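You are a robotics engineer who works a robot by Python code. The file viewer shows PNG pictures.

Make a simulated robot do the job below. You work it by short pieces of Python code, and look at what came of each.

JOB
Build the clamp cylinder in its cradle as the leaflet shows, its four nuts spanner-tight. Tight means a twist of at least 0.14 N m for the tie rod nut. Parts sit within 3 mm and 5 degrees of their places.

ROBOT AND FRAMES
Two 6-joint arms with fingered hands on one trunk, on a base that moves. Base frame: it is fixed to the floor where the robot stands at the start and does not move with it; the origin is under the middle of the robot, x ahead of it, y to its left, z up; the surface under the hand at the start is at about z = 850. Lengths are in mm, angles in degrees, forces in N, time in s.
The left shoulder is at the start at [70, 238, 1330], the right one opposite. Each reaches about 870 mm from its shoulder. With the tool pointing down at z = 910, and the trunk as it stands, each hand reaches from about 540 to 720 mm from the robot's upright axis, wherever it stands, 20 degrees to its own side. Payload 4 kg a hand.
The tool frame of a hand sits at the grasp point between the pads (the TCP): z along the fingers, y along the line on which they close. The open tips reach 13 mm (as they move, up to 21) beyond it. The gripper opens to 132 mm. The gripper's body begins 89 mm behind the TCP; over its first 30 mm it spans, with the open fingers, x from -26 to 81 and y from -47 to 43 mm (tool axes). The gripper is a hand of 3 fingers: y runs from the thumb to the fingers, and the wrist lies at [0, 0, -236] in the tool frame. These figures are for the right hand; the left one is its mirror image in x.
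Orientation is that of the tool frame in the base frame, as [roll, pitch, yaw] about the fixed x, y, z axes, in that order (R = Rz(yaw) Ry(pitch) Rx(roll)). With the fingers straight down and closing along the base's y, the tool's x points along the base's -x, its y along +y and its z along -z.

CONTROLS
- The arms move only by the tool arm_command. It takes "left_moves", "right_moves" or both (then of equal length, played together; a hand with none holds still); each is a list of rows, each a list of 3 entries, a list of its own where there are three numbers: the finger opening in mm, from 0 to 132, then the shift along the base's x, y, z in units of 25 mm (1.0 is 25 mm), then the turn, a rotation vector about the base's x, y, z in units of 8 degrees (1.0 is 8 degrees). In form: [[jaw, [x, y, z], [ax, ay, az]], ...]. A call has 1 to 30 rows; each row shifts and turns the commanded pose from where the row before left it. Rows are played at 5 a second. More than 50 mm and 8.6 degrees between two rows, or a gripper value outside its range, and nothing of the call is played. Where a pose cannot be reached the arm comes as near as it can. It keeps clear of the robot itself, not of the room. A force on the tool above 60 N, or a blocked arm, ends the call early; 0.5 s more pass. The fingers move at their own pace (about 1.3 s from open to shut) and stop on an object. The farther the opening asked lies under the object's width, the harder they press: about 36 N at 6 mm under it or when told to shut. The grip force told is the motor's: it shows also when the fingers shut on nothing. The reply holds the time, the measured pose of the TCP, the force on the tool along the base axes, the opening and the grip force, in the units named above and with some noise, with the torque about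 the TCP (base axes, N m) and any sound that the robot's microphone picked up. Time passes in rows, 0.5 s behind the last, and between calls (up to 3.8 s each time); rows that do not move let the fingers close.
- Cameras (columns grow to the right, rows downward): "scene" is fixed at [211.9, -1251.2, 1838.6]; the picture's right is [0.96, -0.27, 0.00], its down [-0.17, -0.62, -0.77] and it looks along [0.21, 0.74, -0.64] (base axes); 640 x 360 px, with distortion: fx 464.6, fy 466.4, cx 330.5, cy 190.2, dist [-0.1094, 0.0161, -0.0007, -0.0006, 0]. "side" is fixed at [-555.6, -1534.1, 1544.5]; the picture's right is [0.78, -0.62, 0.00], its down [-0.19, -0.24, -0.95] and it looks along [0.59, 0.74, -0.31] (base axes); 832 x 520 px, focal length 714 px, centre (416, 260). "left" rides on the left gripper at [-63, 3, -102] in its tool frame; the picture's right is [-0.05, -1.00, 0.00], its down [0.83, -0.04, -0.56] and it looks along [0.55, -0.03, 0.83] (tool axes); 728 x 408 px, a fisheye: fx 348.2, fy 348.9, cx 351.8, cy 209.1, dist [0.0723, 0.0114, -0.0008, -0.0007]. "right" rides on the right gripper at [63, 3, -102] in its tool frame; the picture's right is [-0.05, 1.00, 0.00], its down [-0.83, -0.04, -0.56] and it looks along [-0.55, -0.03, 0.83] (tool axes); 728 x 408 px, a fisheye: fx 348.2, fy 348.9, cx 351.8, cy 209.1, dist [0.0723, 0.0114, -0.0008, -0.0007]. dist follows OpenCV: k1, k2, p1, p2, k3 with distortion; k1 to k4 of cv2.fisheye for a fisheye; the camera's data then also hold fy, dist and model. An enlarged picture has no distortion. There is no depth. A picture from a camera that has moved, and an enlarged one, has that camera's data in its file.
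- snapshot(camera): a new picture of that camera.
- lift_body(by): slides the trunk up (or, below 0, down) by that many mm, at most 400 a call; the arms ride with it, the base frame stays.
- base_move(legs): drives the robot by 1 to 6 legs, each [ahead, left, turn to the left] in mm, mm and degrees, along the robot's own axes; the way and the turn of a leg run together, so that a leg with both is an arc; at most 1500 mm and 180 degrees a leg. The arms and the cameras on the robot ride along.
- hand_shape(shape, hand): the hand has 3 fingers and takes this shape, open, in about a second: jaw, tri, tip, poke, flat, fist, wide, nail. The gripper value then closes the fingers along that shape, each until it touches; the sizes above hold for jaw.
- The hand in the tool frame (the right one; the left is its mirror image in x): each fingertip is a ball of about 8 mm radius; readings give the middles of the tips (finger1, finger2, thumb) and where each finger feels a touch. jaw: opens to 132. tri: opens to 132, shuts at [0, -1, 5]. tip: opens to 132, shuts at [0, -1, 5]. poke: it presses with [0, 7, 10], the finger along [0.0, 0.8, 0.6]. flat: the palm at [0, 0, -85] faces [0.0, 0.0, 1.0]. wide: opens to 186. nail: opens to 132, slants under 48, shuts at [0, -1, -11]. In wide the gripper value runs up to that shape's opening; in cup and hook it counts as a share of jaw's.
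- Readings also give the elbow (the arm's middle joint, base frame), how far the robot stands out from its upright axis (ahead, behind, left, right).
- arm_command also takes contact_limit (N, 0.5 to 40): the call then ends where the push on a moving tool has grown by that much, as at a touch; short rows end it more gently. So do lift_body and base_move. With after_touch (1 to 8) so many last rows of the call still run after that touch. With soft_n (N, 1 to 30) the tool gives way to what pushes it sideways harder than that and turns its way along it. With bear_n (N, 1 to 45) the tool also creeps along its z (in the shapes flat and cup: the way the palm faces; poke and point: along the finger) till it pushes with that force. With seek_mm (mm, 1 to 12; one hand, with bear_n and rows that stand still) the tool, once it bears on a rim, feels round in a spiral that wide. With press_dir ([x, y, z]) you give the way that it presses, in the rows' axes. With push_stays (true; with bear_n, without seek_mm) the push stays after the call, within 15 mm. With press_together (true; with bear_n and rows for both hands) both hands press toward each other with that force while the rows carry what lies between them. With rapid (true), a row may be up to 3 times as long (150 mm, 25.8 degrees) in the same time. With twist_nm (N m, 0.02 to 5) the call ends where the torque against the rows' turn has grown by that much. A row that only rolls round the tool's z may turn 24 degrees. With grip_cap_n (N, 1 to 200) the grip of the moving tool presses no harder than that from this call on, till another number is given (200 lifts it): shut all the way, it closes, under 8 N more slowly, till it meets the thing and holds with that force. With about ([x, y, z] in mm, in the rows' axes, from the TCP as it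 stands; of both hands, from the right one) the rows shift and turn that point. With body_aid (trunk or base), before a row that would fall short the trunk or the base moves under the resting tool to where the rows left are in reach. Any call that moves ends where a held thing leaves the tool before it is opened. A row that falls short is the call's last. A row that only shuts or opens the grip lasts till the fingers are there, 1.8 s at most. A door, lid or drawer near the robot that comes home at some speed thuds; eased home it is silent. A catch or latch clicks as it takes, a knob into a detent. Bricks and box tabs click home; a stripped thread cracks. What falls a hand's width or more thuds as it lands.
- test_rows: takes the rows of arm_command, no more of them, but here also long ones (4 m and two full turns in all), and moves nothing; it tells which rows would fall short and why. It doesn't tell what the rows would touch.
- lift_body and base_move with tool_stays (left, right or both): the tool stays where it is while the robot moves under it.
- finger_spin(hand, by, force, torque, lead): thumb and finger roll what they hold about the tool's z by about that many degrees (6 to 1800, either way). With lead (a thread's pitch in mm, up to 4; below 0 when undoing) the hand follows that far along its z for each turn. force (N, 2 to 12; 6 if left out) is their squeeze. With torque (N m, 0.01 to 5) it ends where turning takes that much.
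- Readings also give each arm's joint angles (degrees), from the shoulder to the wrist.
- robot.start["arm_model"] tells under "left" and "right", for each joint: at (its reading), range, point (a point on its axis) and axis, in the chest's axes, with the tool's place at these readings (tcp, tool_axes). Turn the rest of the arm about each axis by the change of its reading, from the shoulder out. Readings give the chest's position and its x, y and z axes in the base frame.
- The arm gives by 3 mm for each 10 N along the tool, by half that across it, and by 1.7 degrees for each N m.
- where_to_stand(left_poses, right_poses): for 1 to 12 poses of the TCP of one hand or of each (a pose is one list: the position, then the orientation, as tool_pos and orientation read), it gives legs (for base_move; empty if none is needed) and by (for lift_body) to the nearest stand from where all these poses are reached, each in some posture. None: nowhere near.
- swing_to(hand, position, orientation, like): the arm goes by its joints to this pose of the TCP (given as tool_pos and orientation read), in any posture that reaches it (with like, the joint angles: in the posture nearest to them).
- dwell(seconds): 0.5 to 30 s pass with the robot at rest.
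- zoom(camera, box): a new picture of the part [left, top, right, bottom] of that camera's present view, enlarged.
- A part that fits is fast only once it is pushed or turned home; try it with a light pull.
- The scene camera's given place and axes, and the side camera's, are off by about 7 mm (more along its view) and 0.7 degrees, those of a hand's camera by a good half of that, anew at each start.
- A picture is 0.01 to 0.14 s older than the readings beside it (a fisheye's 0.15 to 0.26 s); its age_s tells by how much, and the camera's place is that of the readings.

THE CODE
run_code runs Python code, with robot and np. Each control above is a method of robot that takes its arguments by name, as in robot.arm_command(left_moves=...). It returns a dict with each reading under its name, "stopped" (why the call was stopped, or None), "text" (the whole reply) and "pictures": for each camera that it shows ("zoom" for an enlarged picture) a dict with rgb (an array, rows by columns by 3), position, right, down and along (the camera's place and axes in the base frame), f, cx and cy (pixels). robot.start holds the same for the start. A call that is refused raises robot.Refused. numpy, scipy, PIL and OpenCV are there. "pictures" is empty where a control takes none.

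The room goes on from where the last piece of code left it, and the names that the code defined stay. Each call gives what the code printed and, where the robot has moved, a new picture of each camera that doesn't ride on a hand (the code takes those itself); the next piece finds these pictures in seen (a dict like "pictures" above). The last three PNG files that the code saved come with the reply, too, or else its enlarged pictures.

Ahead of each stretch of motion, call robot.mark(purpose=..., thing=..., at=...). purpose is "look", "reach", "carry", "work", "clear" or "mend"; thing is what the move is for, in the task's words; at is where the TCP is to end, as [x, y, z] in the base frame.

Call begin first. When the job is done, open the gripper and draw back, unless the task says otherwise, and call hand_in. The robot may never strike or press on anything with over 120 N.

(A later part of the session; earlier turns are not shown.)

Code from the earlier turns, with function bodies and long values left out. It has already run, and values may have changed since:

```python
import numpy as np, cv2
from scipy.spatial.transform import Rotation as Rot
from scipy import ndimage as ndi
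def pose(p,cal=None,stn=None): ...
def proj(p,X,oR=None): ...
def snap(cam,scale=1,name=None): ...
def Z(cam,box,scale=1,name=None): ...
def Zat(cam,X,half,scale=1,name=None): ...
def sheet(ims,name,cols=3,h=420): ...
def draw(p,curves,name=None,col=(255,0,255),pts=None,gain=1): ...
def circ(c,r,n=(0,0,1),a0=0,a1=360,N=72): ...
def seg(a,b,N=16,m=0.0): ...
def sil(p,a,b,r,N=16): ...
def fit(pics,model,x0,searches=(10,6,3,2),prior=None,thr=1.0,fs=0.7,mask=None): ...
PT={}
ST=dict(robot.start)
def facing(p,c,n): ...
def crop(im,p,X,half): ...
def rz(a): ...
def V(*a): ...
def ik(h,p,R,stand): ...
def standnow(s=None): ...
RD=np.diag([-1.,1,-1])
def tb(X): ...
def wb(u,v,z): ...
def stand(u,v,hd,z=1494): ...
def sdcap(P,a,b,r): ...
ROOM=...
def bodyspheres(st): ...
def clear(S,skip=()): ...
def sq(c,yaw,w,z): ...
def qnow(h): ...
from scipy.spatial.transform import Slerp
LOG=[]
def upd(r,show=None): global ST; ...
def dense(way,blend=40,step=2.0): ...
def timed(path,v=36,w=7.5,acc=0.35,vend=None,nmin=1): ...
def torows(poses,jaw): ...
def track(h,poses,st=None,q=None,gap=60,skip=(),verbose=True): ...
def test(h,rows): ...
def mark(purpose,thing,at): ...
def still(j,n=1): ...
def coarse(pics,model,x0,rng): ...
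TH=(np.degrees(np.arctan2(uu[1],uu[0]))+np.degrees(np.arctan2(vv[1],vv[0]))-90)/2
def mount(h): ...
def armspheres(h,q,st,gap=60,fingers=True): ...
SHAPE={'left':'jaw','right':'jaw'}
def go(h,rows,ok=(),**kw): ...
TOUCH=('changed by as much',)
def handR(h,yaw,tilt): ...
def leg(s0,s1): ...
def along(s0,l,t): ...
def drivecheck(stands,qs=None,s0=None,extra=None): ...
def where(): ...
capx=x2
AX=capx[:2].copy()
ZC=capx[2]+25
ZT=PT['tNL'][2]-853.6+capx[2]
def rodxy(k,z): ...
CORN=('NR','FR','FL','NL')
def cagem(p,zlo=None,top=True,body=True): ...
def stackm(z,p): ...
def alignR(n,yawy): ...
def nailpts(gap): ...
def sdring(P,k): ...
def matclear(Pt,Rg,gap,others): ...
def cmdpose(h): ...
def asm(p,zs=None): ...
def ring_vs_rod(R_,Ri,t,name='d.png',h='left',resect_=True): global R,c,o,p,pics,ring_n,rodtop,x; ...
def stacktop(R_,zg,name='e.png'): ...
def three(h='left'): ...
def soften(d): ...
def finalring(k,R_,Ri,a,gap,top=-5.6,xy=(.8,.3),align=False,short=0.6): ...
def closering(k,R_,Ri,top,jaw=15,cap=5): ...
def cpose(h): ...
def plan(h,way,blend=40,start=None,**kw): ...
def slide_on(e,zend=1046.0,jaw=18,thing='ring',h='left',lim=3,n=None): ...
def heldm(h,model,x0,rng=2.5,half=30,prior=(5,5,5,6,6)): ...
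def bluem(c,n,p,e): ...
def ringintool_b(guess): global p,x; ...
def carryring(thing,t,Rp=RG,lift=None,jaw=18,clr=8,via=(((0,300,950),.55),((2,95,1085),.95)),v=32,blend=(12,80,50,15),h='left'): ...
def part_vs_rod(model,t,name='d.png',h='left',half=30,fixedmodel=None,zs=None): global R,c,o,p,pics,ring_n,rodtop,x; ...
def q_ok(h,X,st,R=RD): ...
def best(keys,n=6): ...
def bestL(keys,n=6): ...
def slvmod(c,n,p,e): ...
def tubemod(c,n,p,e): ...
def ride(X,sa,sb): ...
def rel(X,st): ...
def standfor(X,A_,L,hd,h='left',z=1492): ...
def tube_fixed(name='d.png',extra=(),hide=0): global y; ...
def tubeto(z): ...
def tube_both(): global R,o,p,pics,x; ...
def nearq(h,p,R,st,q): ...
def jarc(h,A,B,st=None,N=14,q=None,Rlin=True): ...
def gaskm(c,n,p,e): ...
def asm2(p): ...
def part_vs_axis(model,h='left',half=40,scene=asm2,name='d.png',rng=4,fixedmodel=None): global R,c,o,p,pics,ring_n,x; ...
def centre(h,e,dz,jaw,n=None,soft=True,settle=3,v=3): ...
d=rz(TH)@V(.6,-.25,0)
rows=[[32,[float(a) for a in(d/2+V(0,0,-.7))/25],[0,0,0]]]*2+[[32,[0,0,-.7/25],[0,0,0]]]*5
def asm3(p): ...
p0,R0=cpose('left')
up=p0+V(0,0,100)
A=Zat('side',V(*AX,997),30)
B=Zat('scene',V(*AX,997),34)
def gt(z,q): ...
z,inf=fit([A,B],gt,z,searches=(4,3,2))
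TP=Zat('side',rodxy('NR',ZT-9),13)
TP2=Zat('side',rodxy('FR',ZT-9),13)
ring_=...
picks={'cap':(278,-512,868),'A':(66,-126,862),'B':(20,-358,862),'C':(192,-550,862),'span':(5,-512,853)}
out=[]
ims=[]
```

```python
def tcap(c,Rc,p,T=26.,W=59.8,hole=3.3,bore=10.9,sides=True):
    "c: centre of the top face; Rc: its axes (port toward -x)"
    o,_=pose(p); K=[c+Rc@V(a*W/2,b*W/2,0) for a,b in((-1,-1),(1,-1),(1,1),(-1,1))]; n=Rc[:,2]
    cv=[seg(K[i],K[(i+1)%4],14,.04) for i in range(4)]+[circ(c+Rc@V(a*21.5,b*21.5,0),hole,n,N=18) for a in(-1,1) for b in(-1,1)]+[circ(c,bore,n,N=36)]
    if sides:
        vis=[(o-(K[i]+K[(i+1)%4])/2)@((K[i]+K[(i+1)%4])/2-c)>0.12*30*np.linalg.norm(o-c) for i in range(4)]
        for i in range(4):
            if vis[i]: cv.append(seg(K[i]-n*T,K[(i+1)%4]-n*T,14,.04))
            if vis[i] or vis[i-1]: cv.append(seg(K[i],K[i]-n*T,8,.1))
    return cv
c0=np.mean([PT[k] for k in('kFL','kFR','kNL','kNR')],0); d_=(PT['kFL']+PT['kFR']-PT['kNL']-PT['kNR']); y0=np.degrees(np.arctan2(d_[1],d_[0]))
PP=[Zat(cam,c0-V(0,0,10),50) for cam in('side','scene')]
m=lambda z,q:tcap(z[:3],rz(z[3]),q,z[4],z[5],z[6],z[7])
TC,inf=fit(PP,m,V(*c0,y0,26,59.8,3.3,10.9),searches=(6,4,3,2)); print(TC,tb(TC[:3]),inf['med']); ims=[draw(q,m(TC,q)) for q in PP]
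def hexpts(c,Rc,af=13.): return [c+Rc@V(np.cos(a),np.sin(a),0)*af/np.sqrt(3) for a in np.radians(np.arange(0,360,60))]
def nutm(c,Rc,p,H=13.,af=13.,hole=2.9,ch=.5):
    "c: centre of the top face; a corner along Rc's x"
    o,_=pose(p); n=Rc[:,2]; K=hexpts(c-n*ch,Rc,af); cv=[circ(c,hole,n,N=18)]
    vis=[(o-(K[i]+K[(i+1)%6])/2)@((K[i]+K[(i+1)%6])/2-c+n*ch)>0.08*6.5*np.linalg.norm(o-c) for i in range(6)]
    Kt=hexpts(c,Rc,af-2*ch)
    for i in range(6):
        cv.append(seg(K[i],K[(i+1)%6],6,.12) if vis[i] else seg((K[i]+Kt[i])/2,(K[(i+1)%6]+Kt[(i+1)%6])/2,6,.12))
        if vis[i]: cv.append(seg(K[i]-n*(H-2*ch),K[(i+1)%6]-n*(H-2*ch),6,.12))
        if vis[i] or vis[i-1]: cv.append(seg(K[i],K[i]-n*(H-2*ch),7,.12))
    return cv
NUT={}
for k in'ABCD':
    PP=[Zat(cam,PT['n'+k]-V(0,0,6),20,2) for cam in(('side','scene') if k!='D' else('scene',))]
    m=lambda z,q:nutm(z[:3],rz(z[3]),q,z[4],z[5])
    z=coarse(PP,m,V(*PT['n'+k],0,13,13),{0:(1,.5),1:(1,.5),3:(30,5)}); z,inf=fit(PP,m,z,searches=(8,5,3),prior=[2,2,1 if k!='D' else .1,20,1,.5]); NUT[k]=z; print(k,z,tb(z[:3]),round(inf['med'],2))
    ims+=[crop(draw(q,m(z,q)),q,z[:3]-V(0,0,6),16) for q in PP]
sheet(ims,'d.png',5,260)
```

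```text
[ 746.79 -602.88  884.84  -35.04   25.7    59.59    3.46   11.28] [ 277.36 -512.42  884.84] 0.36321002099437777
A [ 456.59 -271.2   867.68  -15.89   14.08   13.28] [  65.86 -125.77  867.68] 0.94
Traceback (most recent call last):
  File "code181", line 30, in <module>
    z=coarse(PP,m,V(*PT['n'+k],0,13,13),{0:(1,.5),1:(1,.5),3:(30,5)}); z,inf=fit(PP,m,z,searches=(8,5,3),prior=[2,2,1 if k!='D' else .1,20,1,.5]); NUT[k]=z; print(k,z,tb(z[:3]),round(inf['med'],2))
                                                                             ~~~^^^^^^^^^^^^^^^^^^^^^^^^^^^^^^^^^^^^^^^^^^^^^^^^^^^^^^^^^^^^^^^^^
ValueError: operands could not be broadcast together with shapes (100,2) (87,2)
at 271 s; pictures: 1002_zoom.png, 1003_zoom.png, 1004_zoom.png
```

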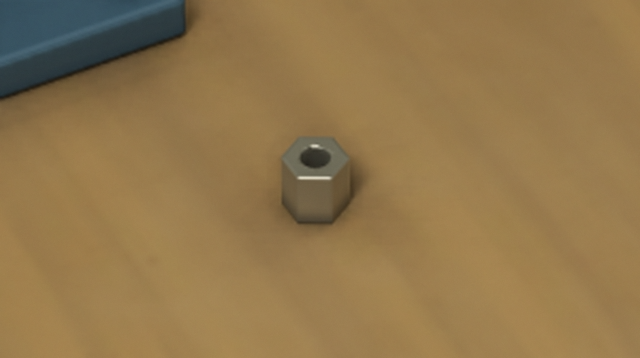

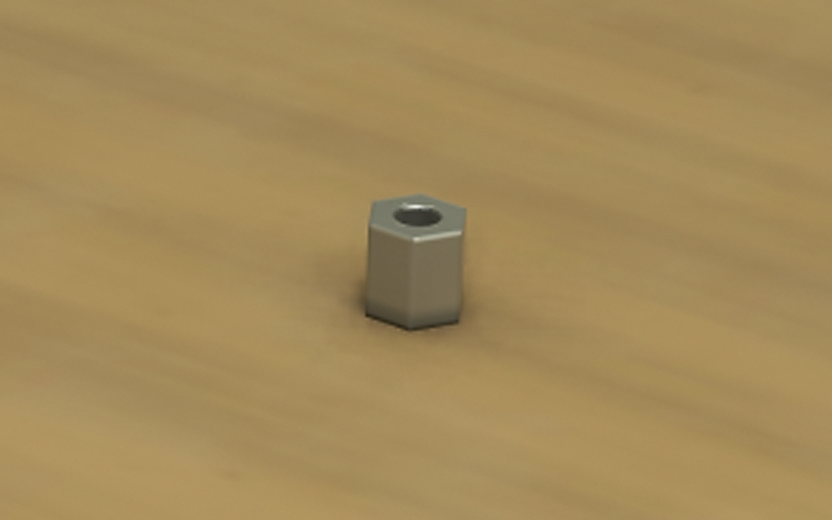

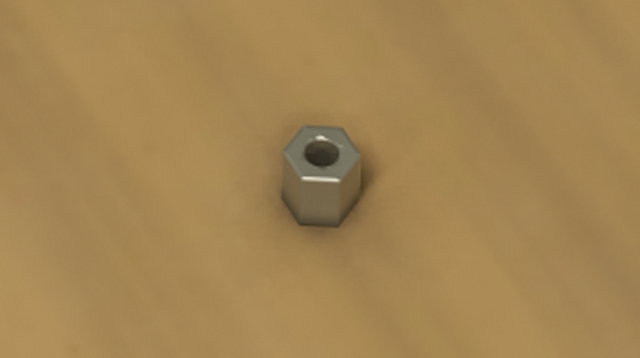

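```python
def nutm(c,Rc,p,H=14.,af=13.,hole=3.0,ch=.4,ref=None,sides=True):
    "c: centre of the top face; a corner along Rc's x"
    o,_=pose(p); n=Rc[:,2]; K=hexpts(c-n*ch,Rc,af); cv=[circ(c,hole,n,N=18)]
    cr,Rr=ref or (c,Rc); Kr=hexpts(cr,Rr,af)
    vis=[(o-(Kr[i]+Kr[(i+1)%6])/2)@((Kr[i]+Kr[(i+1)%6])/2-cr)>0.1*6.5*np.linalg.norm(o-cr) for i in range(6)]
    Kt=hexpts(c,Rc,af-2*ch)
    for i in range(6):
        cv.append(seg(K[i],K[(i+1)%6],6,.12) if vis[i] else seg((K[i]+Kt[i])/2,(K[(i+1)%6]+Kt[(i+1)%6])/2,6,.12))
        if not sides: continue
        if vis[i]: cv.append(seg(K[i]-n*(H-2*ch),K[(i+1)%6]-n*(H-2*ch),6,.12))
        if vis[i] or vis[i-1]: cv.append(seg(K[i],K[i]-n*(H-2*ch),7,.12))
    return cv
ims=ims[:2]
for k in'ABCD':
    PP=[Zat(cam,PT['n'+k]-V(0,0,6),20,2) for cam in(('side','scene') if k!='D' else('scene',))]
    m=lambda z,q:nutm(z[:3],rz(z[3]),q,z[4],z[5])
    z0=coarse(PP,m,V(*PT['n'+k][:2],867.9,0,14,13),{0:(1,.5),1:(1,.5),3:(30,5)})
    m=lambda z,q:nutm(z[:3],rz(z[3]),q,z[4],z[5],ref=(z0[:3],rz(z0[3])))
    z,inf=fit(PP,m,z0,searches=(8,5,3),prior=[2,2,1 if k!='D' else .1,20,1,.5]); NUT[k]=z; print(k,z,tb(z[:3]),round(inf['med'],2))
    ims+=[crop(draw(q,m(z,q)),q,z[:3]-V(0,0,6),16) for q in PP]
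sheet(ims,'d.png',5,240)
def spanm(c,Rc,p,L=149.,ro=10.3,ri=7.2,w=5.7,dz=2.3,H=8.,ends=True):
    "c: centre of the ring's top face; handle along Rc's -x"
    n=Rc[:,2]; a=facing(p,c,n); ax=-Rc[:,0]; s=Rc[:,1]
    return [circ(c-n*.8,ro,n,N=44),circ(c,ri,n,N=36)]+[seg(c+ax*32+k*w*s-n*(dz+1),c+ax*(L-42)+k*w*s-n*(dz+1),30) for k in(1,-1)]
SP0=V(534.7,-651.9,862); y0=np.degrees(np.arctan2(-651.9+678,534.7-388))
PP=[Zat(cam,wb(25,-513,858),55) for cam in('side','scene')]
m=lambda z,q:spanm(z[:3],rz(z[3]),q,149,z[4],z[5],z[6],z[7])
z0=coarse(PP,m,V(*SP0,y0,10.3,7.2,5.7,2.3),{0:(2,.5),1:(2,.5),2:(2,1),3:(2,.5)}); SP,inf=fit(PP,m,z0,searches=(5,4,3,2),prior=[2,2,2,3,1,1,1,1]); print(SP,tb(SP[:3]),inf['med'])
sheet([draw(q,m(SP,q),gain=1.2) for q in PP],'e.png',2,440)
```

```text
A [ 456.55 -271.27  867.6   -16.04   13.84   13.28] [  65.81 -125.84  867.6 ] 1.12
B [ 462.58 -507.18  867.71  -18.7    13.94   12.99] [  20.61 -357.46  867.71] 1.05
C [ 670.66 -658.96  867.63   -3.27   13.63   13.14] [ 190.89 -550.69  867.63] 0.92
D [ 776.85 -137.26  867.9     2.61   14.35   13.22] [407.52 -64.36 867.9 ] 0.64
[ 533.36 -654.69  862.62   11.08   10.7     7.29    5.55    2.8 ] [  57.78 -516.79  862.62] 0.5802405861805178
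at 271 s; pictures: d.png, e.png
```

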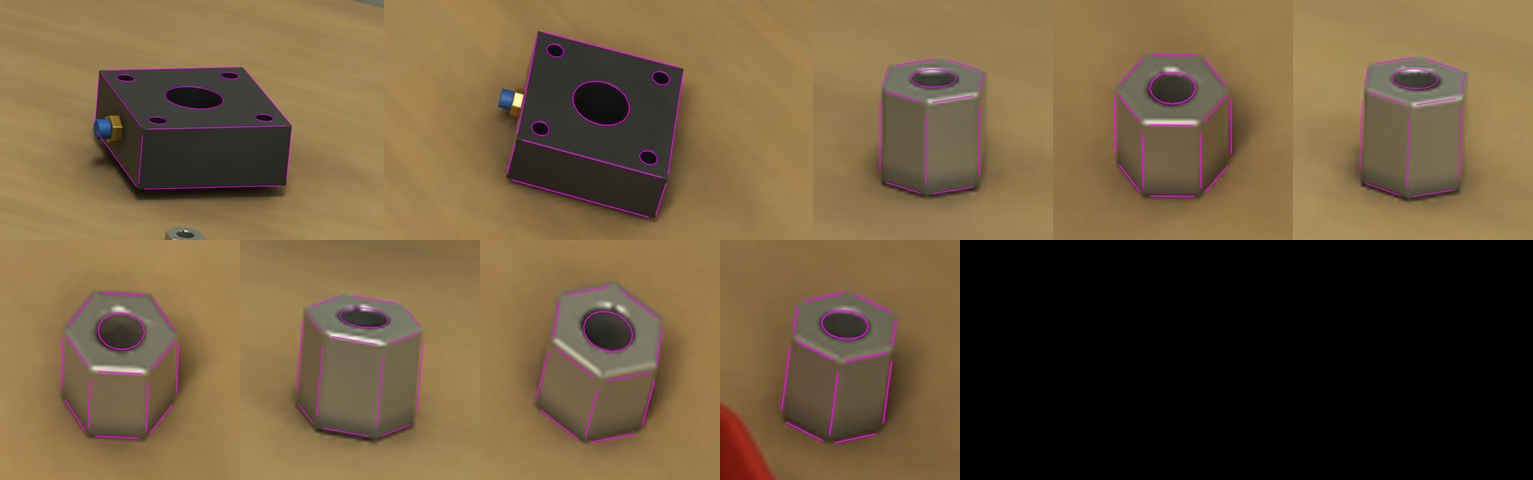

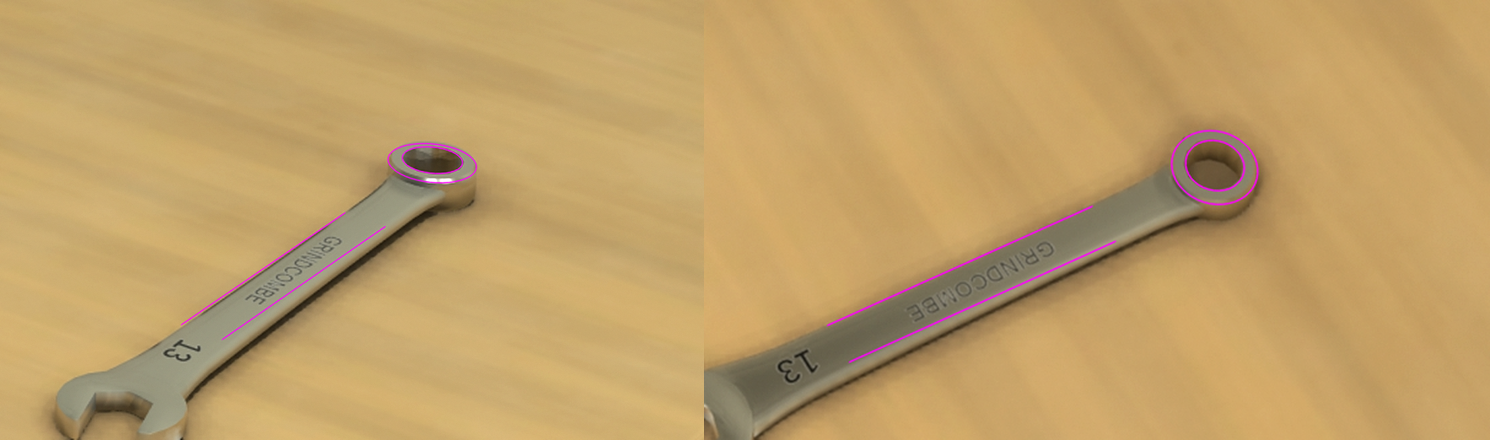

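```python
pl=[(u,v,1055) for u in(-21,21) for v in(-21,21)]+[(0,0,1090),(0,0,1010)]
out=[]
for hd in range(70,101,5):
  for u in range(-440,-300,10):
    for v in range(-380,-180,10):
        st=stand(u,v,hd,1492)
        if clear(bodyspheres(st),skip=('leaflet',))[0]<45: continue
        m1=min(q_ok('right',wb(*X),st)[0] for X in pl)
        if m1<2: continue
        mD=max((q_ok('right',wb(407.5,-64,860),stand(u,v,hd,z))[0],z) for z in(1400,1350,1300))
        mc=max((q_ok('right',wb(277,-512,868),stand(u,v,hd,z))[0],z) for z in(1492,))
        out.append((round(min(m1,mD[0],mc[0]),1),(u,v,hd),round(m1,1),np.round(mD),np.round(mc)))
for o_ in sorted(out,key=lambda a:-a[0])[:8]: print(o_)
R1=stand(*sorted(out,key=lambda a:-a[0])[0][1],1492)
for X in((0,0,1090),(-21,-21,1055),(277,-512,868)): print(np.round(ik('right',wb(*X),RD,R1)[0]))
R2=stand(-440,-485,78,1492); s0=(0,0,0,1492)
t_,M_=mount('left')
for yaw,tilt,P in((-70,50,(390,150,1010)),(-60,55,(400,160,1020)),(-50,55,(420,170,1020)),(-45,60,(430,170,1030)),(-55,50,(400,190,1000))):
    Rp=rz(-TH)@handR('left',yaw,tilt); so=ik('left',V(*P),Rp,s0)
    vs=[]
    for st in(R1,R2):
        oc=V(st[0],st[1],0)+rz(st[2])@(V(*P)+Rp@t_); d=(rz(st[2])@Rp@M_).T@(V(*AX,1030)-oc); vs.append((np.round(np.degrees(np.arctan2(d[:2],d[2]))).tolist(),round(np.linalg.norm(d))))
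    print(yaw,tilt,[np.round(q).tolist() for q in so[:2]],vs)
print(qnow('left'))
```

```text
(np.float64(6.5), (-370, -290, 85), np.float64(6.5), array([   9., 1350.]), array([   9., 1492.]))
(np.float64(5.8), (-380, -310, 85), np.float64(6.0), array([   6., 1300.]), array([  10., 1492.]))
(np.float64(5.8), (-360, -280, 85), np.float64(5.8), array([   6., 1350.]), array([   7., 1492.]))
(np.float64(5.7), (-370, -280, 85), np.float64(7.6), array([   8., 1350.]), array([   6., 1492.]))
(np.float64(5.3), (-370, -300, 85), np.float64(5.3), array([   9., 1350.]), array([   8., 1492.]))
(np.float64(5.1), (-390, -310, 85), np.float64(7.6), array([   7., 1300.]), array([   5., 1492.]))
(np.float64(4.9), (-350, -270, 85), np.float64(4.9), array([  11., 1400.]), array([   6., 1492.]))
(np.float64(4.7), (-360, -270, 85), np.float64(5.5), array([   5., 1350.]), array([   7., 1492.]))
[ -16.   50.  130.   48. -101.   38.]
[ -21.   40.  131.   37. -101.   33.]
[-57.  46.  37. 138. -36. -95.]
-70 50 [[-16.0, 18.0, 106.0, 65.0, -71.0, -164.0], [-16.0, 18.0, 106.0, -115.0, 71.0, 16.0]] [([-24.0, 6.0], 604), ([-1.0, 7.0], 629)]
-60 55 [[-21.0, 21.0, 108.0, 70.0, -59.0, -160.0], [-21.0, 21.0, 108.0, -110.0, 59.0, 20.0]] [([-33.0, 0.0], 605), ([-11.0, 1.0], 634)]
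-50 55 [[-22.0, 19.0, 110.0, 64.0, -51.0, -152.0], [-22.0, 19.0, 110.0, -116.0, 51.0, 28.0]] [([-44.0, -1.0], 603), ([-21.0, 1.0], 631)]
-45 60 [[-24.0, 19.0, 110.0, 68.0, -44.0, -153.0], [-24.0, 19.0, 110.0, -112.0, 44.0, 27.0]] [([-49.0, -6.0], 596), ([-26.0, -5.0], 623)]
-55 50 [[-22.0, 24.0, 108.0, 66.0, -55.0, -154.0], [-22.0, 24.0, 108.0, -114.0, 55.0, 26.0]] [([-38.0, 6.0], 629), ([-16.0, 7.0], 659)]
[   7.5   49.1   95.3   49.1 -101.6   80.6]
at 271 s; pictures: none, as the robot has not moved
```

```python
R1=stand(-370,-288,85,1492); sn=standnow(); q0=qnow('left')
for yaw,tilt,P in((-110,45,(390,180,1030)),(-105,50,(420,200,1040)),(-110,50,(430,200,1060)),(-100,50,(440,220,1060)),(-115,45,(440,220,1060))):
    Rp=rz(-TH)@handR('left',yaw,tilt); q=nearq('left',V(*P),Rp,s0,q0); vs=[]
    for st in(R1,R2):
        oc=V(st[0],st[1],0)+rz(st[2])@(V(*P)+Rp@t_); d=(rz(st[2])@Rp@M_).T@(V(*AX,1030)-oc); vs.append((np.round(np.degrees(np.arctan2(d[:2],d[2]))).tolist(),round(np.linalg.norm(d))))
    print(yaw,tilt,np.round(q),vs)
```

```text
-110 45 [   6.   17.   90.   61. -108.  170.] [([8.0, 9.0], 643), ([31.0, 10.0], 636)]
-105 50 [  10.   20.   82.   69. -105.  171.] [([2.0, 4.0], 671), ([24.0, 5.0], 656)]
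-110 50 [  15.   19.   80.   68. -111.  169.] [([6.0, 2.0], 674), ([27.0, 3.0], 651)]
-100 50 [  11.   24.   83.   74. -103.  175.] [([-3.0, 2.0], 696), ([17.0, 3.0], 677)]
-115 45 [  19.   19.   78.   61. -115.  164.] [([9.0, 7.0], 693), ([30.0, 7.0], 663)]
at 271 s; pictures: none, as the robot has not moved
```

```python
for yaw,tilt,P in((-75,92,(400,90,1080)),(-70,95,(420,90,1100)),(-65,95,(430,100,1080)),(-70,100,(400,80,1060)),(-60,95,(440,110,1060))):
    Rp=rz(-TH)@handR('left',yaw,tilt)@rz(180); q=nearq('left',V(*P),Rp,s0,q0); vs=[]
    for st in(R1,R2):
        oc=V(st[0],st[1],0)+rz(st[2])@(V(*P)+Rp@t_); d=(rz(st[2])@Rp@M_).T@(V(*AX,1030)-oc); vs.append((np.round(np.degrees(np.arctan2(d[:2],d[2]))).tolist(),round(np.linalg.norm(d))))
    print(yaw,tilt,np.round(q),vs)
Rp=rz(-TH)@handR('left',-68,96)@rz(180); Pp=V(420,95,1080); qL=nearq('left',Pp,Rp,s0,q0)
A_=cpose('left'); B_=(V(sn[0],sn[1],0)+rz(sn[2])@Pp,rz(sn[2])@Rp)
arc=jarc('left',A_,B_,Rlin=False); print(np.round([tb(a) for a,_ in arc]).tolist())
ps=timed(dense(arc,blend=20),v=40,w=8,acc=.35); Q=track('left',ps,gap=60); test('left',torows(ps,60))
legs=drivecheck([R1],{'left':qL,'right':qnow('right')})
legs=drivecheck([stand(-540,20,0),R1],{'left':qL,'right':qnow('right')})
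```

```text
-75 92 [-10.  12.  86. 108. -77. -15.] [([21.0, -18.0], 548), ([-6.0, -21.0], 565)]
-70 95 [-11.  12.  88. 111. -72. -15.] [([26.0, -13.0], 553), ([-0.0, -16.0], 565)]
-65 95 [-11.  11.  84. 114. -69. -20.] [([31.0, -14.0], 555), ([6.0, -18.0], 566)]
-70 100 [-10.   8.  75. 115. -78. -27.] [([24.0, -14.0], 536), ([-2.0, -16.0], 558)]
-60 95 [-11.  11.  80. 117. -66. -25.] [([37.0, -16.0], 558), ([11.0, -20.0], 568)]
[[0.0, 2.0, 1090.0], [-40.0, -5.0, 1068.0], [-81.0, -11.0, 1050.0], [-122.0, -16.0, 1037.0], [-162.0, -21.0, 1029.0], [-200.0, -26.0, 1025.0], [-235.0, -31.0, 1025.0], [-268.0, -36.0, 1028.0], [-298.0, -41.0, 1034.0], [-323.0, -47.0, 1042.0], [-345.0, -53.0, 1052.0], [-363.0, -59.0, 1062.0], [-376.0, -65.0, 1071.0], [-386.0, -72.0, 1080.0]]
  18 rows; q min [ -11.   11.   83.   49. -101.  -21.] max [  7.  50.  94. 114. -73.  80.] end [-11.  11.  83. 114. -73. -21.] margin 14.4 max step 7.3 clear (-8, 'prod/finger')
  test: every row is in reach
left fingertips at the last pose, as now bent (base frame): [[35.0, -339.0, 1091.0], [33.0, -341.0, 1067.0], [-22.0, -287.0, 1079.0]]
  legs [[229.8, -882.5, 161.9]] {'left': (123, 'cage/fore'), 'right': (-37, 'bench3/upper'), 'body': (-30, 'bench3/base')}
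  legs [[227.2, -227.5, 76.9], [-90.8, -375.4, 85.0]] {'left': (82, 'cage/finger'), 'right': (48, 'cage/finger'), 'body': (56, 'legR/base')}
at 271 s; pictures: scene, side
```

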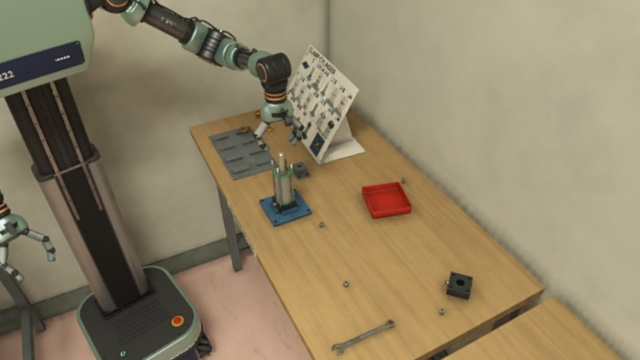

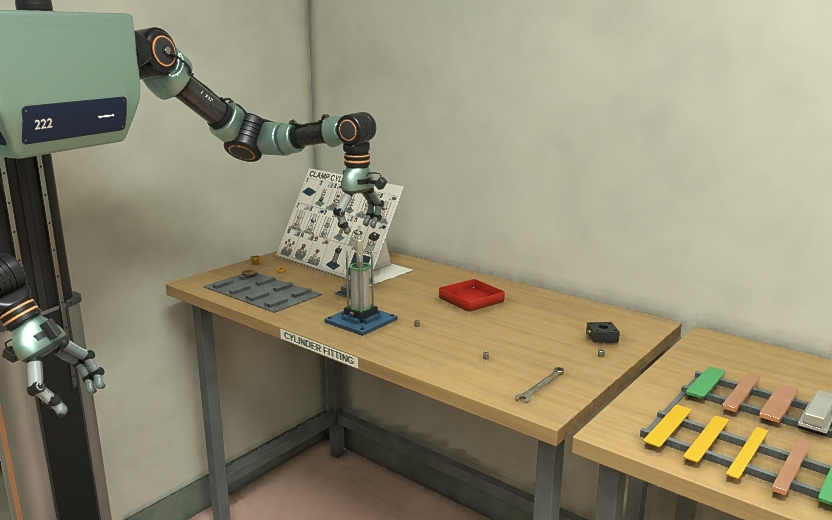

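```python
import io,contextlib
def driveclear(stands,qs,s0=None,N=12):
    s0=s0 or standnow(); best=999; L=0
    for s1 in stands:
        l=leg(s0,s1); L+=np.hypot(l[0],l[1])
        for t in np.linspace(0,1,N):
            s=along(s0,l,t); best=min(best,clear(bodyspheres(s),skip=('leaflet',))[0]+25,*[clear(armspheres(h,qs[h],s,60))[0] for h in qs])
        s0=along(s0,l,1)
    return best,L
qs={'left':qL,'right':qnow('right')}
C=[(driveclear([stand(u,v,hd),R1],qs),(u,v,hd)) for u in(-660,-630,-600,-570) for v in(-150,-75,0,75,150) for hd in(-20,0,20,40)]
C.sort(key=lambda a:(-min(a[0][0],80),a[0][1])); print(C[:5])
legs=drivecheck([stand(*C[0][1]),R1],qs)
W1=(wb(-95,-12,1092),Slerp([0,1],Rot.from_matrix([A_[1],B_[1]]))(.08).as_matrix())
arc=jarc('left',W1,B_,Rlin=False); ps=timed(dense([A_]+arc,blend=20),v=40,w=8,acc=.35); Q=track('left',ps,gap=60); test('left',torows(ps,60))
```

```text
[((48, np.float64(695.9286898705666)), (-570, 150, 20)), ((48, np.float64(707.8451375636942)), (-570, 150, 0)), ((48, np.float64(709.8723368596748)), (-570, 75, 20)), ((48, np.float64(712.1613032892485)), (-600, 150, 20)), ((48, np.float64(713.8201377637558)), (-570, 75, 40))]
  legs [[93.1, -162.9, 96.9], [-238.3, -449.0, 65.0]] {'left': (83, 'wallL/fore'), 'right': (48, 'cage/finger'), 'body': (56, 'legR/base')}
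  19 rows; q min [ -11.   11.   83.   49. -101.  -21.] max [  7.  49. 109. 114. -73.  87.] end [-11.  11.  83. 114. -73. -21.] margin 14.2 max step 8.3 clear (11, 'prod/finger')
  test: every row is in reach
left fingertips at the last pose, as now bent (base frame): [[35.0, -339.0, 1091.0], [33.0, -341.0, 1067.0], [-22.0, -287.0, 1079.0]]
at 271 s; pictures: scene, side
```

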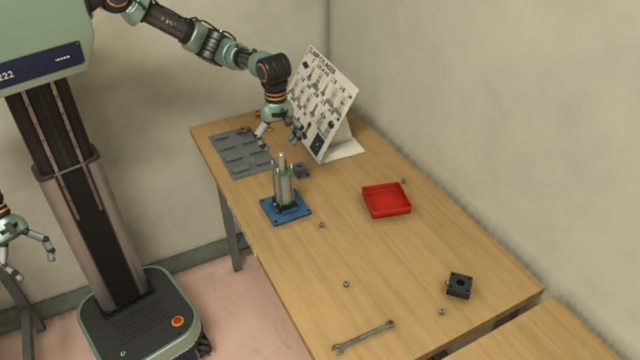

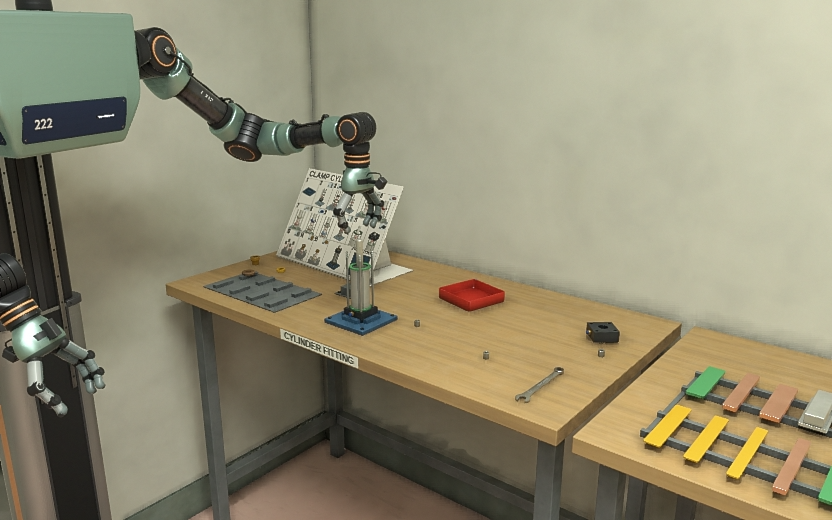

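```python
mark('clear','second green gasket',B_[0]); go('left',torows(ps,[60,40,30]))
mark('reach','top cap',TC[:3]-V(0,0,8))
upd(robot.base_move(legs=legs),['left','right']); print(where())
a=snap('left'); b=snap('right'); sheet([draw(a,cagem(a)),draw(b,cagem(b))],'d.png',2,408)
```

```text
t=275.5 left tb=[-385.79  -70.58 1081.5 ] pos=[3.7, -315.1, 1081.5] ori=[0.2, 84.0, -132.4] F=[-0.2, -0.3, -0.2] T=[-0.02, -0.02, 0.03] gap=30.2 grip=0.1 q=[-11.  11.  83. 114. -73. -20.]
   stopped: None | left joints allow a turn about the tool's z of: [150.0, -190.0]
t=283.1 left tb=[-413.65  142.81 1081.  ] pos=[-69.7, -112.8, 1081.0] ori=[-1.3, 83.8, 29.9] F=[-0.6, 0.0, -0.8] T=[-0.02, -0.01, -0.01] gap=29.4 grip=0.1 q=[-10.  11.  83. 114. -73. -20.]
t=283.1 right tb=[-121.12   -9.64  945.7 ] pos=[248.9, -198.3, 945.7] ori=[-179.6, 31.8, -67.3] F=[-0.3, -1.0, -0.5] T=[-0.04, -0.04, -0.02] gap=69.7 grip=0.0 q=[ -46.   -1.  122.    9.  -46. -108.]
   stopped: None | cut short: leg 1, 2
[-343.6  -282.13 1491.8    87.1 ]
at 283 s; pictures: scene, side, d.png
```

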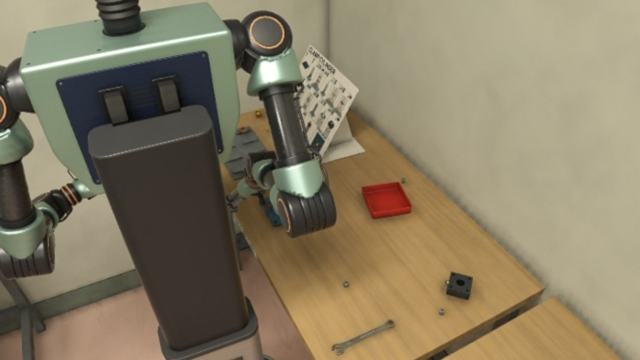

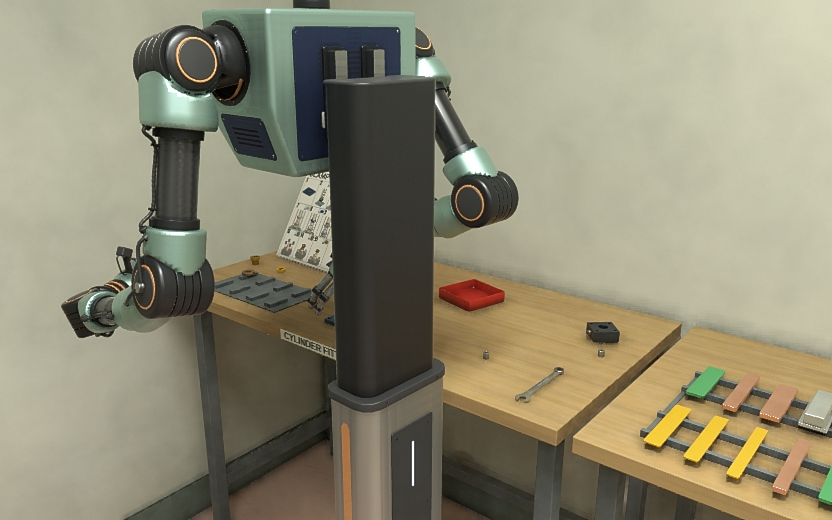

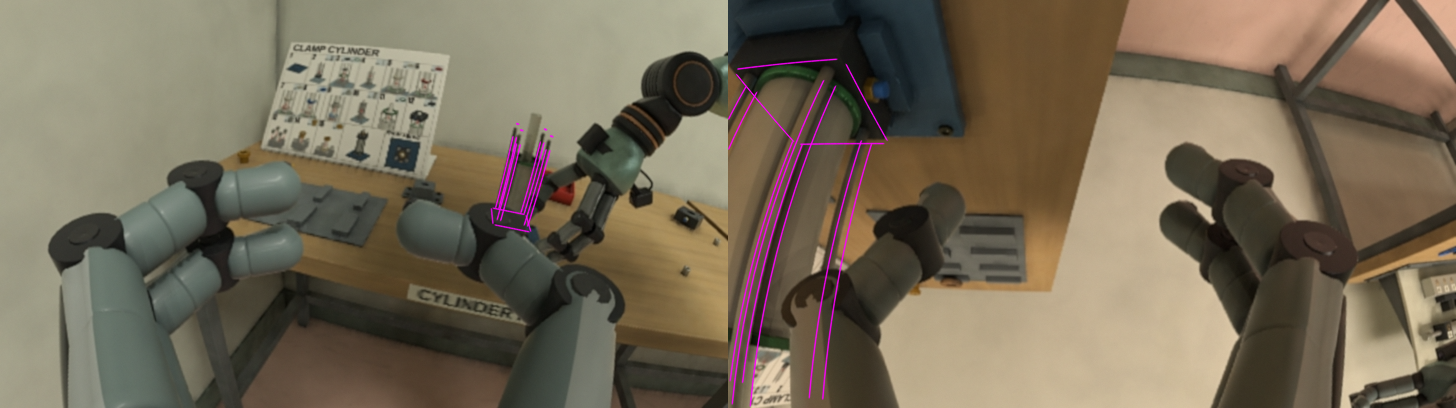

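```python
print(LOG[-1]['text'])
print([ (l['t'],l.get('cut short')) for l in LOG if 'cut short' in l])
print(clear(armspheres('right',qnow('right'),standnow(),70)),clear(bodyspheres(standnow()),skip=('leaflet',)))
A=Zat('left',V(*AX,1000),70); B=Zat('left',V(*AX,1030),45); sheet([draw(A,cagem(A),gain=1.3),np.clip(B['rgb']*1.4,0,255).astype(np.uint8)],'d.png',2,520)
```

```text
t: 283.1
left_tool_pos: [-69.7, -112.8, 1081.0]
left_orientation: [-1.3, 83.8, 29.9]
left_contact_force: [-0.6, 0.0, -0.8]
left_ft_torque: [-0.02, -0.01, -0.01]
left_finger_gap: 29.4
left_finger_force: 0.1
left_shape: nail
left_fingertips: [[-11.8, 23.3, -11.7], [12.1, 22.8, -11.1], [-0.3, -24.1, -12.0]]
left_joint angles: [-10.5, 10.9, 0.0, 83.3, 113.5, -72.6, -20.1]
left_elbow: [-209.7, -521.3, 1179.2]
right_tool_pos: [248.9, -198.3, 945.7]
right_orientation: [-179.6, 31.8, -67.3]
right_contact_force: [-0.3, -1.0, -0.5]
right_ft_torque: [-0.04, -0.04, -0.02]
right_finger_gap: 69.7
right_finger_force: 0.0
right_shape: jaw
right_fingertips: [[12.1, 42.9, 5.0], [-12.4, 42.5, 5.4], [0.2, -44.0, 4.2]]
right_joint angles: [-45.6, -0.7, 0.0, 122.4, 9.2, -46.0, -108.4]
right_elbow: [341.2, -610.3, 1247.8]
trunk travel left (down, up): [-938.0, 2.0]
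robot x, y, heading: [90.7, -512.5, 99.6]
stands out: [474.0, 271.0, 366.0, 291.0]
chest position: [89.4, -513.0, 1491.8]
chest axes: [[-0.1632, 0.9866, -0.0013], [-0.9866, -0.1632, -0.0018], [-0.002, 0.001, 1.0]]
cut short: leg 1, 2
[(283.1, 'leg 1, 2')]
(27, 'cage/finger') (47, 'legR/base')
at 283 s; pictures: d.png
```

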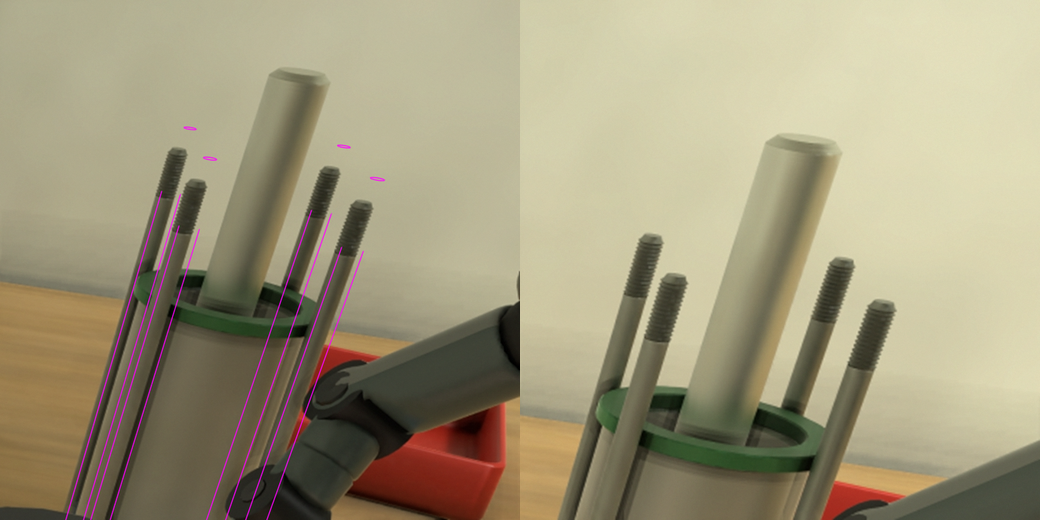

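```python
sn=standnow()
for nm,X in [('cap',(277,-512,868)),('capUp',(277,-512,930)),('capP',(0,0,1090)),('capP2',(0,0,1010)),('A',(66,-126,860))]+[(k,tuple(tb(rodxy(k,1050)))) for k in CORN]:
    so=ik('right',wb(*X),RD,sn); print(nm,np.round(so[0]) if so else None)
for z in(1400,1350,1300):
    so=ik('right',wb(407.5,-64,860),RD,(*sn[:3],z)); print('D',z,np.round(so[0]) if so else None)
def downR(yy): return rz(TH+yy)@V(1,0,0)
def vert(yy):
    "fingers straight down, tool y toward bench heading yy"
    return rz(TH+yy-90)@RD
ycap=TC[3]-TH; print('cap x axis heading',ycap)
for yy in(ycap+90,ycap-90):
    print(round(yy,1),np.round(ik('right',wb(277,-512,868),vert(yy),sn)[0]),np.round(ik('right',wb(0,0,1090),vert(yy-ycap),sn)[0]),'camera toward',np.round(rz(-TH)@vert(yy-ycap)[:,0]))
```

```text
cap [-63.  44.  43. 144. -32. -98.]
capUp [ -84.   53.   62.  168.  -25. -107.]
capP [ -20.   50.  135.   47. -100.   43.]
capP2 [-22.  33. 124.  31. -97.  28.]
A [-42.  36. 103.  31. -59.  19.]
NR [ -25.   36.  134.   33. -102.   34.]
FR [-30.  58. 131.  47. -86.  44.]
FL [-18.  43. 125.  41. -99.  33.]
NL [ -15.   27.  128.   28. -109.   27.]
D 1400 [ -6.  60.  41.  74. -64. -37.]
D 1350 [-22.  72.  54.  89. -62. -29.]
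D 1300 None
cap x axis heading -47.5400318804344
42.5 [-63.  44.  43. 144. -32. -63.] [ -20.   50.  135.   47. -100.   31.] camera toward [-1.  0.  0.]
-137.5 [-63.  44.  43. 144. -32. 117.] [ -20.   50.  135.   47. -100. -149.] camera toward [ 1. -0.  0.]
at 283 s; pictures: none, as the robot has not moved
```

```python
def mm_(st,pts,z=1492): return min(q_ok('right',wb(*X),(*st[:3],z))[0] for X in pts)
out=[]
for hd in range(60,96,5):
  for u in range(-500,-300,15):
    for v in range(-540,-180,15):
        st=stand(u,v,hd,1492); m1=mm_(st,pl)
        if m1<3 or clear(bodyspheres(st),skip=('leaflet',))[0]<45: continue
        row=dict(pl=m1,cap=mm_(st,[(277,-512,868),(277,-512,915)]),D=max(mm_(st,[(407.5,-64,858),(407.5,-64,895)],z) for z in(1400,1350,1300,1250)),A=mm_(st,[(66,-126,858),(66,-126,900)]),B=mm_(st,[(20,-358,858),(20,-358,900)]),C=mm_(st,[(191,-551,858),(191,-551,895)]),sp=mm_(st,[(5,-515,853),(5,-515,890)]),ring=mm_(st,ring_))
        out.append(((u,v,hd),{k:round(a) for k,a in row.items()}))
for keys in(('pl','cap','D'),('pl','D','A'),('pl','cap','A','B','C','sp'),('pl','cap','A','B','C','sp','ring'),('pl','B','C','sp','ring')):
    print(keys)
    for o_ in sorted(out,key=lambda a:-min(a[1][k] for k in keys))[:4]: print('  ',o_)
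```

```text
('pl', 'cap', 'D')
   ((-395, -285, 80), {'pl': 3, 'cap': -2, 'D': 7, 'A': 28, 'B': -12, 'C': -10, 'sp': -19, 'ring': 2})
   ((-410, -315, 80), {'pl': 3, 'cap': 0, 'D': -3, 'A': 30, 'B': -9, 'C': -10, 'sp': -19, 'ring': 2})
   ((-410, -300, 80), {'pl': 4, 'cap': -3, 'D': 3, 'A': 28, 'B': -11, 'C': -9, 'sp': -19, 'ring': 2})
   ((-380, -255, 80), {'pl': 4, 'cap': -3, 'D': 7, 'A': 24, 'B': -15, 'C': -10, 'sp': -20, 'ring': -99})
('pl', 'D', 'A')
   ((-410, -210, 75), {'pl': 7, 'cap': -99, 'D': 7, 'A': 22, 'B': -17, 'C': -4, 'sp': -19, 'ring': -99})
   ((-425, -225, 75), {'pl': 7, 'cap': -99, 'D': 6, 'A': 22, 'B': -16, 'C': -5, 'sp': -19, 'ring': -99})
   ((-410, -225, 75), {'pl': 5, 'cap': -99, 'D': 5, 'A': 24, 'B': -16, 'C': -2, 'sp': -19, 'ring': -99})
   ((-410, -285, 80), {'pl': 5, 'cap': -99, 'D': 5, 'A': 26, 'B': -13, 'C': -8, 'sp': -19, 'ring': -4})
('pl', 'cap', 'A', 'B', 'C', 'sp')
   ((-455, -495, 70), {'pl': 8, 'cap': 9, 'D': -99, 'A': 11, 'B': 38, 'C': 7, 'sp': 11, 'ring': -99})
   ((-455, -480, 70), {'pl': 9, 'cap': 9, 'D': -99, 'A': 17, 'B': 36, 'C': 6, 'sp': 8, 'ring': -99})
   ((-440, -510, 70), {'pl': 6, 'cap': 12, 'D': -99, 'A': 9, 'B': 34, 'C': 7, 'sp': 14, 'ring': -99})
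   ((-440, -495, 70), {'pl': 7, 'cap': 11, 'D': -99, 'A': 16, 'B': 36, 'C': 6, 'sp': 11, 'ring': -99})
('pl', 'cap', 'A', 'B', 'C', 'sp', 'ring')
   ((-440, -450, 70), {'pl': 4, 'cap': 8, 'D': -99, 'A': 23, 'B': 33, 'C': 3, 'sp': 2, 'ring': 1})
   ((-425, -480, 75), {'pl': 5, 'cap': 4, 'D': -99, 'A': 26, 'B': 31, 'C': 1, 'sp': 1, 'ring': 3})
   ((-455, -435, 70), {'pl': 3, 'cap': 7, 'D': -99, 'A': 26, 'B': 29, 'C': 4, 'sp': 0, 'ring': 3})
   ((-455, -450, 70), {'pl': 5, 'cap': 8, 'D': -99, 'A': 25, 'B': 31, 'C': 5, 'sp': 2, 'ring': -1})
('pl', 'B', 'C', 'sp', 'ring')
   ((-485, -405, 65), {'pl': 4, 'cap': -99, 'D': -99, 'A': 25, 'B': 28, 'C': 9, 'sp': 3, 'ring': 2})
   ((-500, -390, 65), {'pl': 4, 'cap': -99, 'D': -99, 'A': 25, 'B': 24, 'C': 10, 'sp': 1, 'ring': 3})
   ((-440, -450, 70), {'pl': 4, 'cap': 8, 'D': -99, 'A': 23, 'B': 33, 'C': 3, 'sp': 2, 'ring': 1})
   ((-425, -480, 75), {'pl': 5, 'cap': 4, 'D': -99, 'A': 26, 'B': 31, 'C': 1, 'sp': 1, 'ring': 3})
at 283 s; pictures: none, as the robot has not moved
```

```python
R2=stand(-452,-485,70,1492); legs=drivecheck([R2])
upd(robot.base_move(legs=legs),['right']); print(where()); sn=standnow()
for nm,X in [('cap',(277,-512,868)),('capUp',(277,-512,915)),('capP',(0,0,1090)),('capP2',(0,0,1010)),('A',(66,-126,860)),('C',(191,-551,858)),('C',(191,-551,895))]+[(k,tuple(tb(rodxy(k,1050)))) for k in CORN]:
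    so=ik('right',wb(*X),RD,sn); print(nm,np.round(so[0]) if so else None)
RK=vert(ycap+90); print(np.round(ik('right',wb(277,-512,868),RK,sn)[0]),np.round(ik('right',wb(0,0,1090),vert(90),sn)[0]))
a=snap('left'); draw(a,cagem(a),'d.png');
```

```text
legs [[-221.2, 66.2, -17.1]] {'left': (219, 'bench3/upper'), 'right': (27, 'cage/finger'), 'body': (21, 'legR/base')}
t=285.0 right tb=[-154.43 -291.    943.2 ] pos=[277.3, -480.2, 943.2] ori=[-180.0, 31.7, -85.0] F=[-0.6, 0.0, 0.0] T=[0.02, 0.0, 0.03] gap=69.7 grip=0.1 q=[ -46.   -1.  122.    9.  -46. -108.]
[-453.33 -491.03 1491.5    69.5 ]
cap [ -5.  51.  38.  67. -57. -55.]
capUp [-19.  60.  55.  76. -57. -44.]
capP [  42.    2.   62.    1. -104.   -9.]
capP2 [ 42.   2.  49.   1. -91.  -9.]
A [ 28.  12.  41.  11. -70. -18.]
C [-34.  55.  67.  73. -45. -35.]
C [-46.  65.  76.  80. -40. -28.]
NR [  35.    0.   67.    0. -102.   -8.]
FR [  39.    5.   61.    4. -100.  -10.]
FL [ 50.   3.  42.   2. -91. -10.]
NL [ 45.  -1.  51.  -1. -95.  -7.]
[ -5.  51.  38.  67. -57. -20.] [  42.    2.   62.    1. -104.  -21.]
at 285 s; pictures: scene, side, d.png
```

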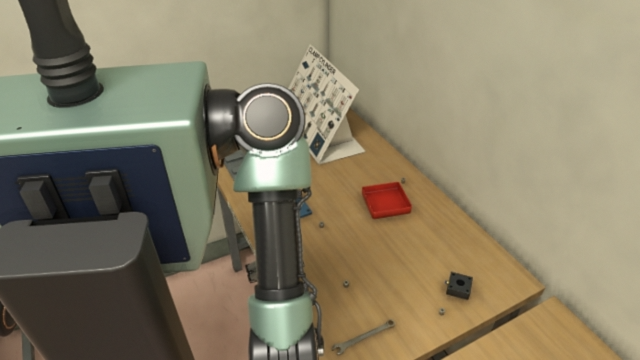

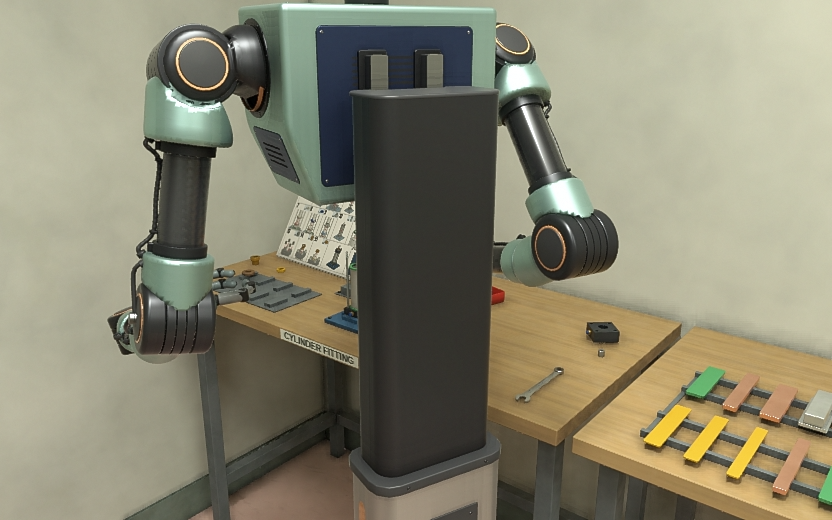

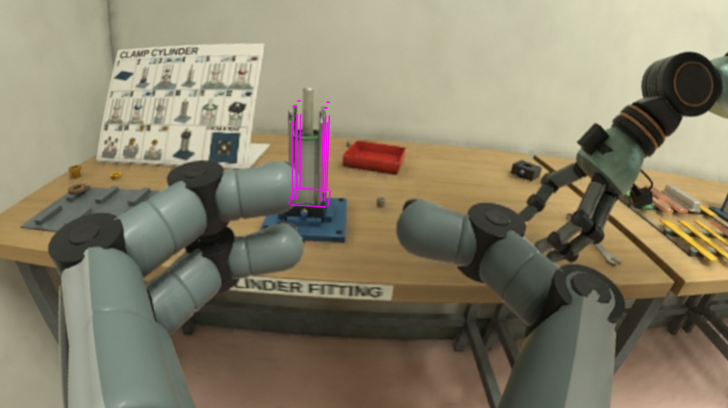

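```python
OFFR=V(0,0,-3); SHAPE['right']='jaw'
ROOM['nuts']=lambda P:np.min([sdcap(P,(*tb(NUT[k][:3])[:2],855),(*tb(NUT[k][:3])[:2],861),8) for k in NUT],axis=0)
Pg=TC[:3]-RK@V(0,-.3,-7)+OFFR
A_=cpose('right'); arc=jarc('right',A_,(Pg+V(0,0,55),RK)); print(np.round([tb(a) for a,_ in arc]).tolist())
ps=plan('right',[(wb(60,-400,955),Slerp([0,1],Rot.from_matrix([A_[1],RK]))(.55).as_matrix()),(Pg+V(0,0,62),RK),(Pg+V(0,0,32),RK)],start=A_,blend=[90,25],v=36,acc=.3,vend=.2); Q=track('right',ps,gap=80); test('right',torows(ps,80))
```

```text
[[-157.0, -294.0, 944.0], [-130.0, -306.0, 919.0], [-101.0, -320.0, 895.0], [-69.0, -336.0, 874.0], [-35.0, -354.0, 856.0], [-0.0, -373.0, 841.0], [36.0, -393.0, 831.0], [74.0, -413.0, 826.0], [111.0, -433.0, 827.0], [148.0, -451.0, 834.0], [184.0, -469.0, 848.0], [218.0, -485.0, 868.0], [249.0, -499.0, 896.0], [278.0, -512.0, 930.0]]
  22 rows; q min [ -59.   -0.   52.    7.  -57. -108.] max [-17.  85. 123.  82. -28.  30.] end [-17.  58.  52.  74. -57. -11.] margin 6.7 max step 13.7 clear (50, 'nuts/finger')
  test: right hand would fall short: row 15, 16 (row 15: the arm can't take that pose from this posture; short by 28.0 mm and 7.0 degrees; another posture of the arm reaches the last pose; with body_aid the robot looks for a place from which the rows are in reach)
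right fingertips at the last pose, as now bent (base frame): [[762.0, -560.0, 902.0], [782.0, -574.0, 902.0], [722.0, -638.0, 903.0]]
at 285 s; pictures: scene, side
```

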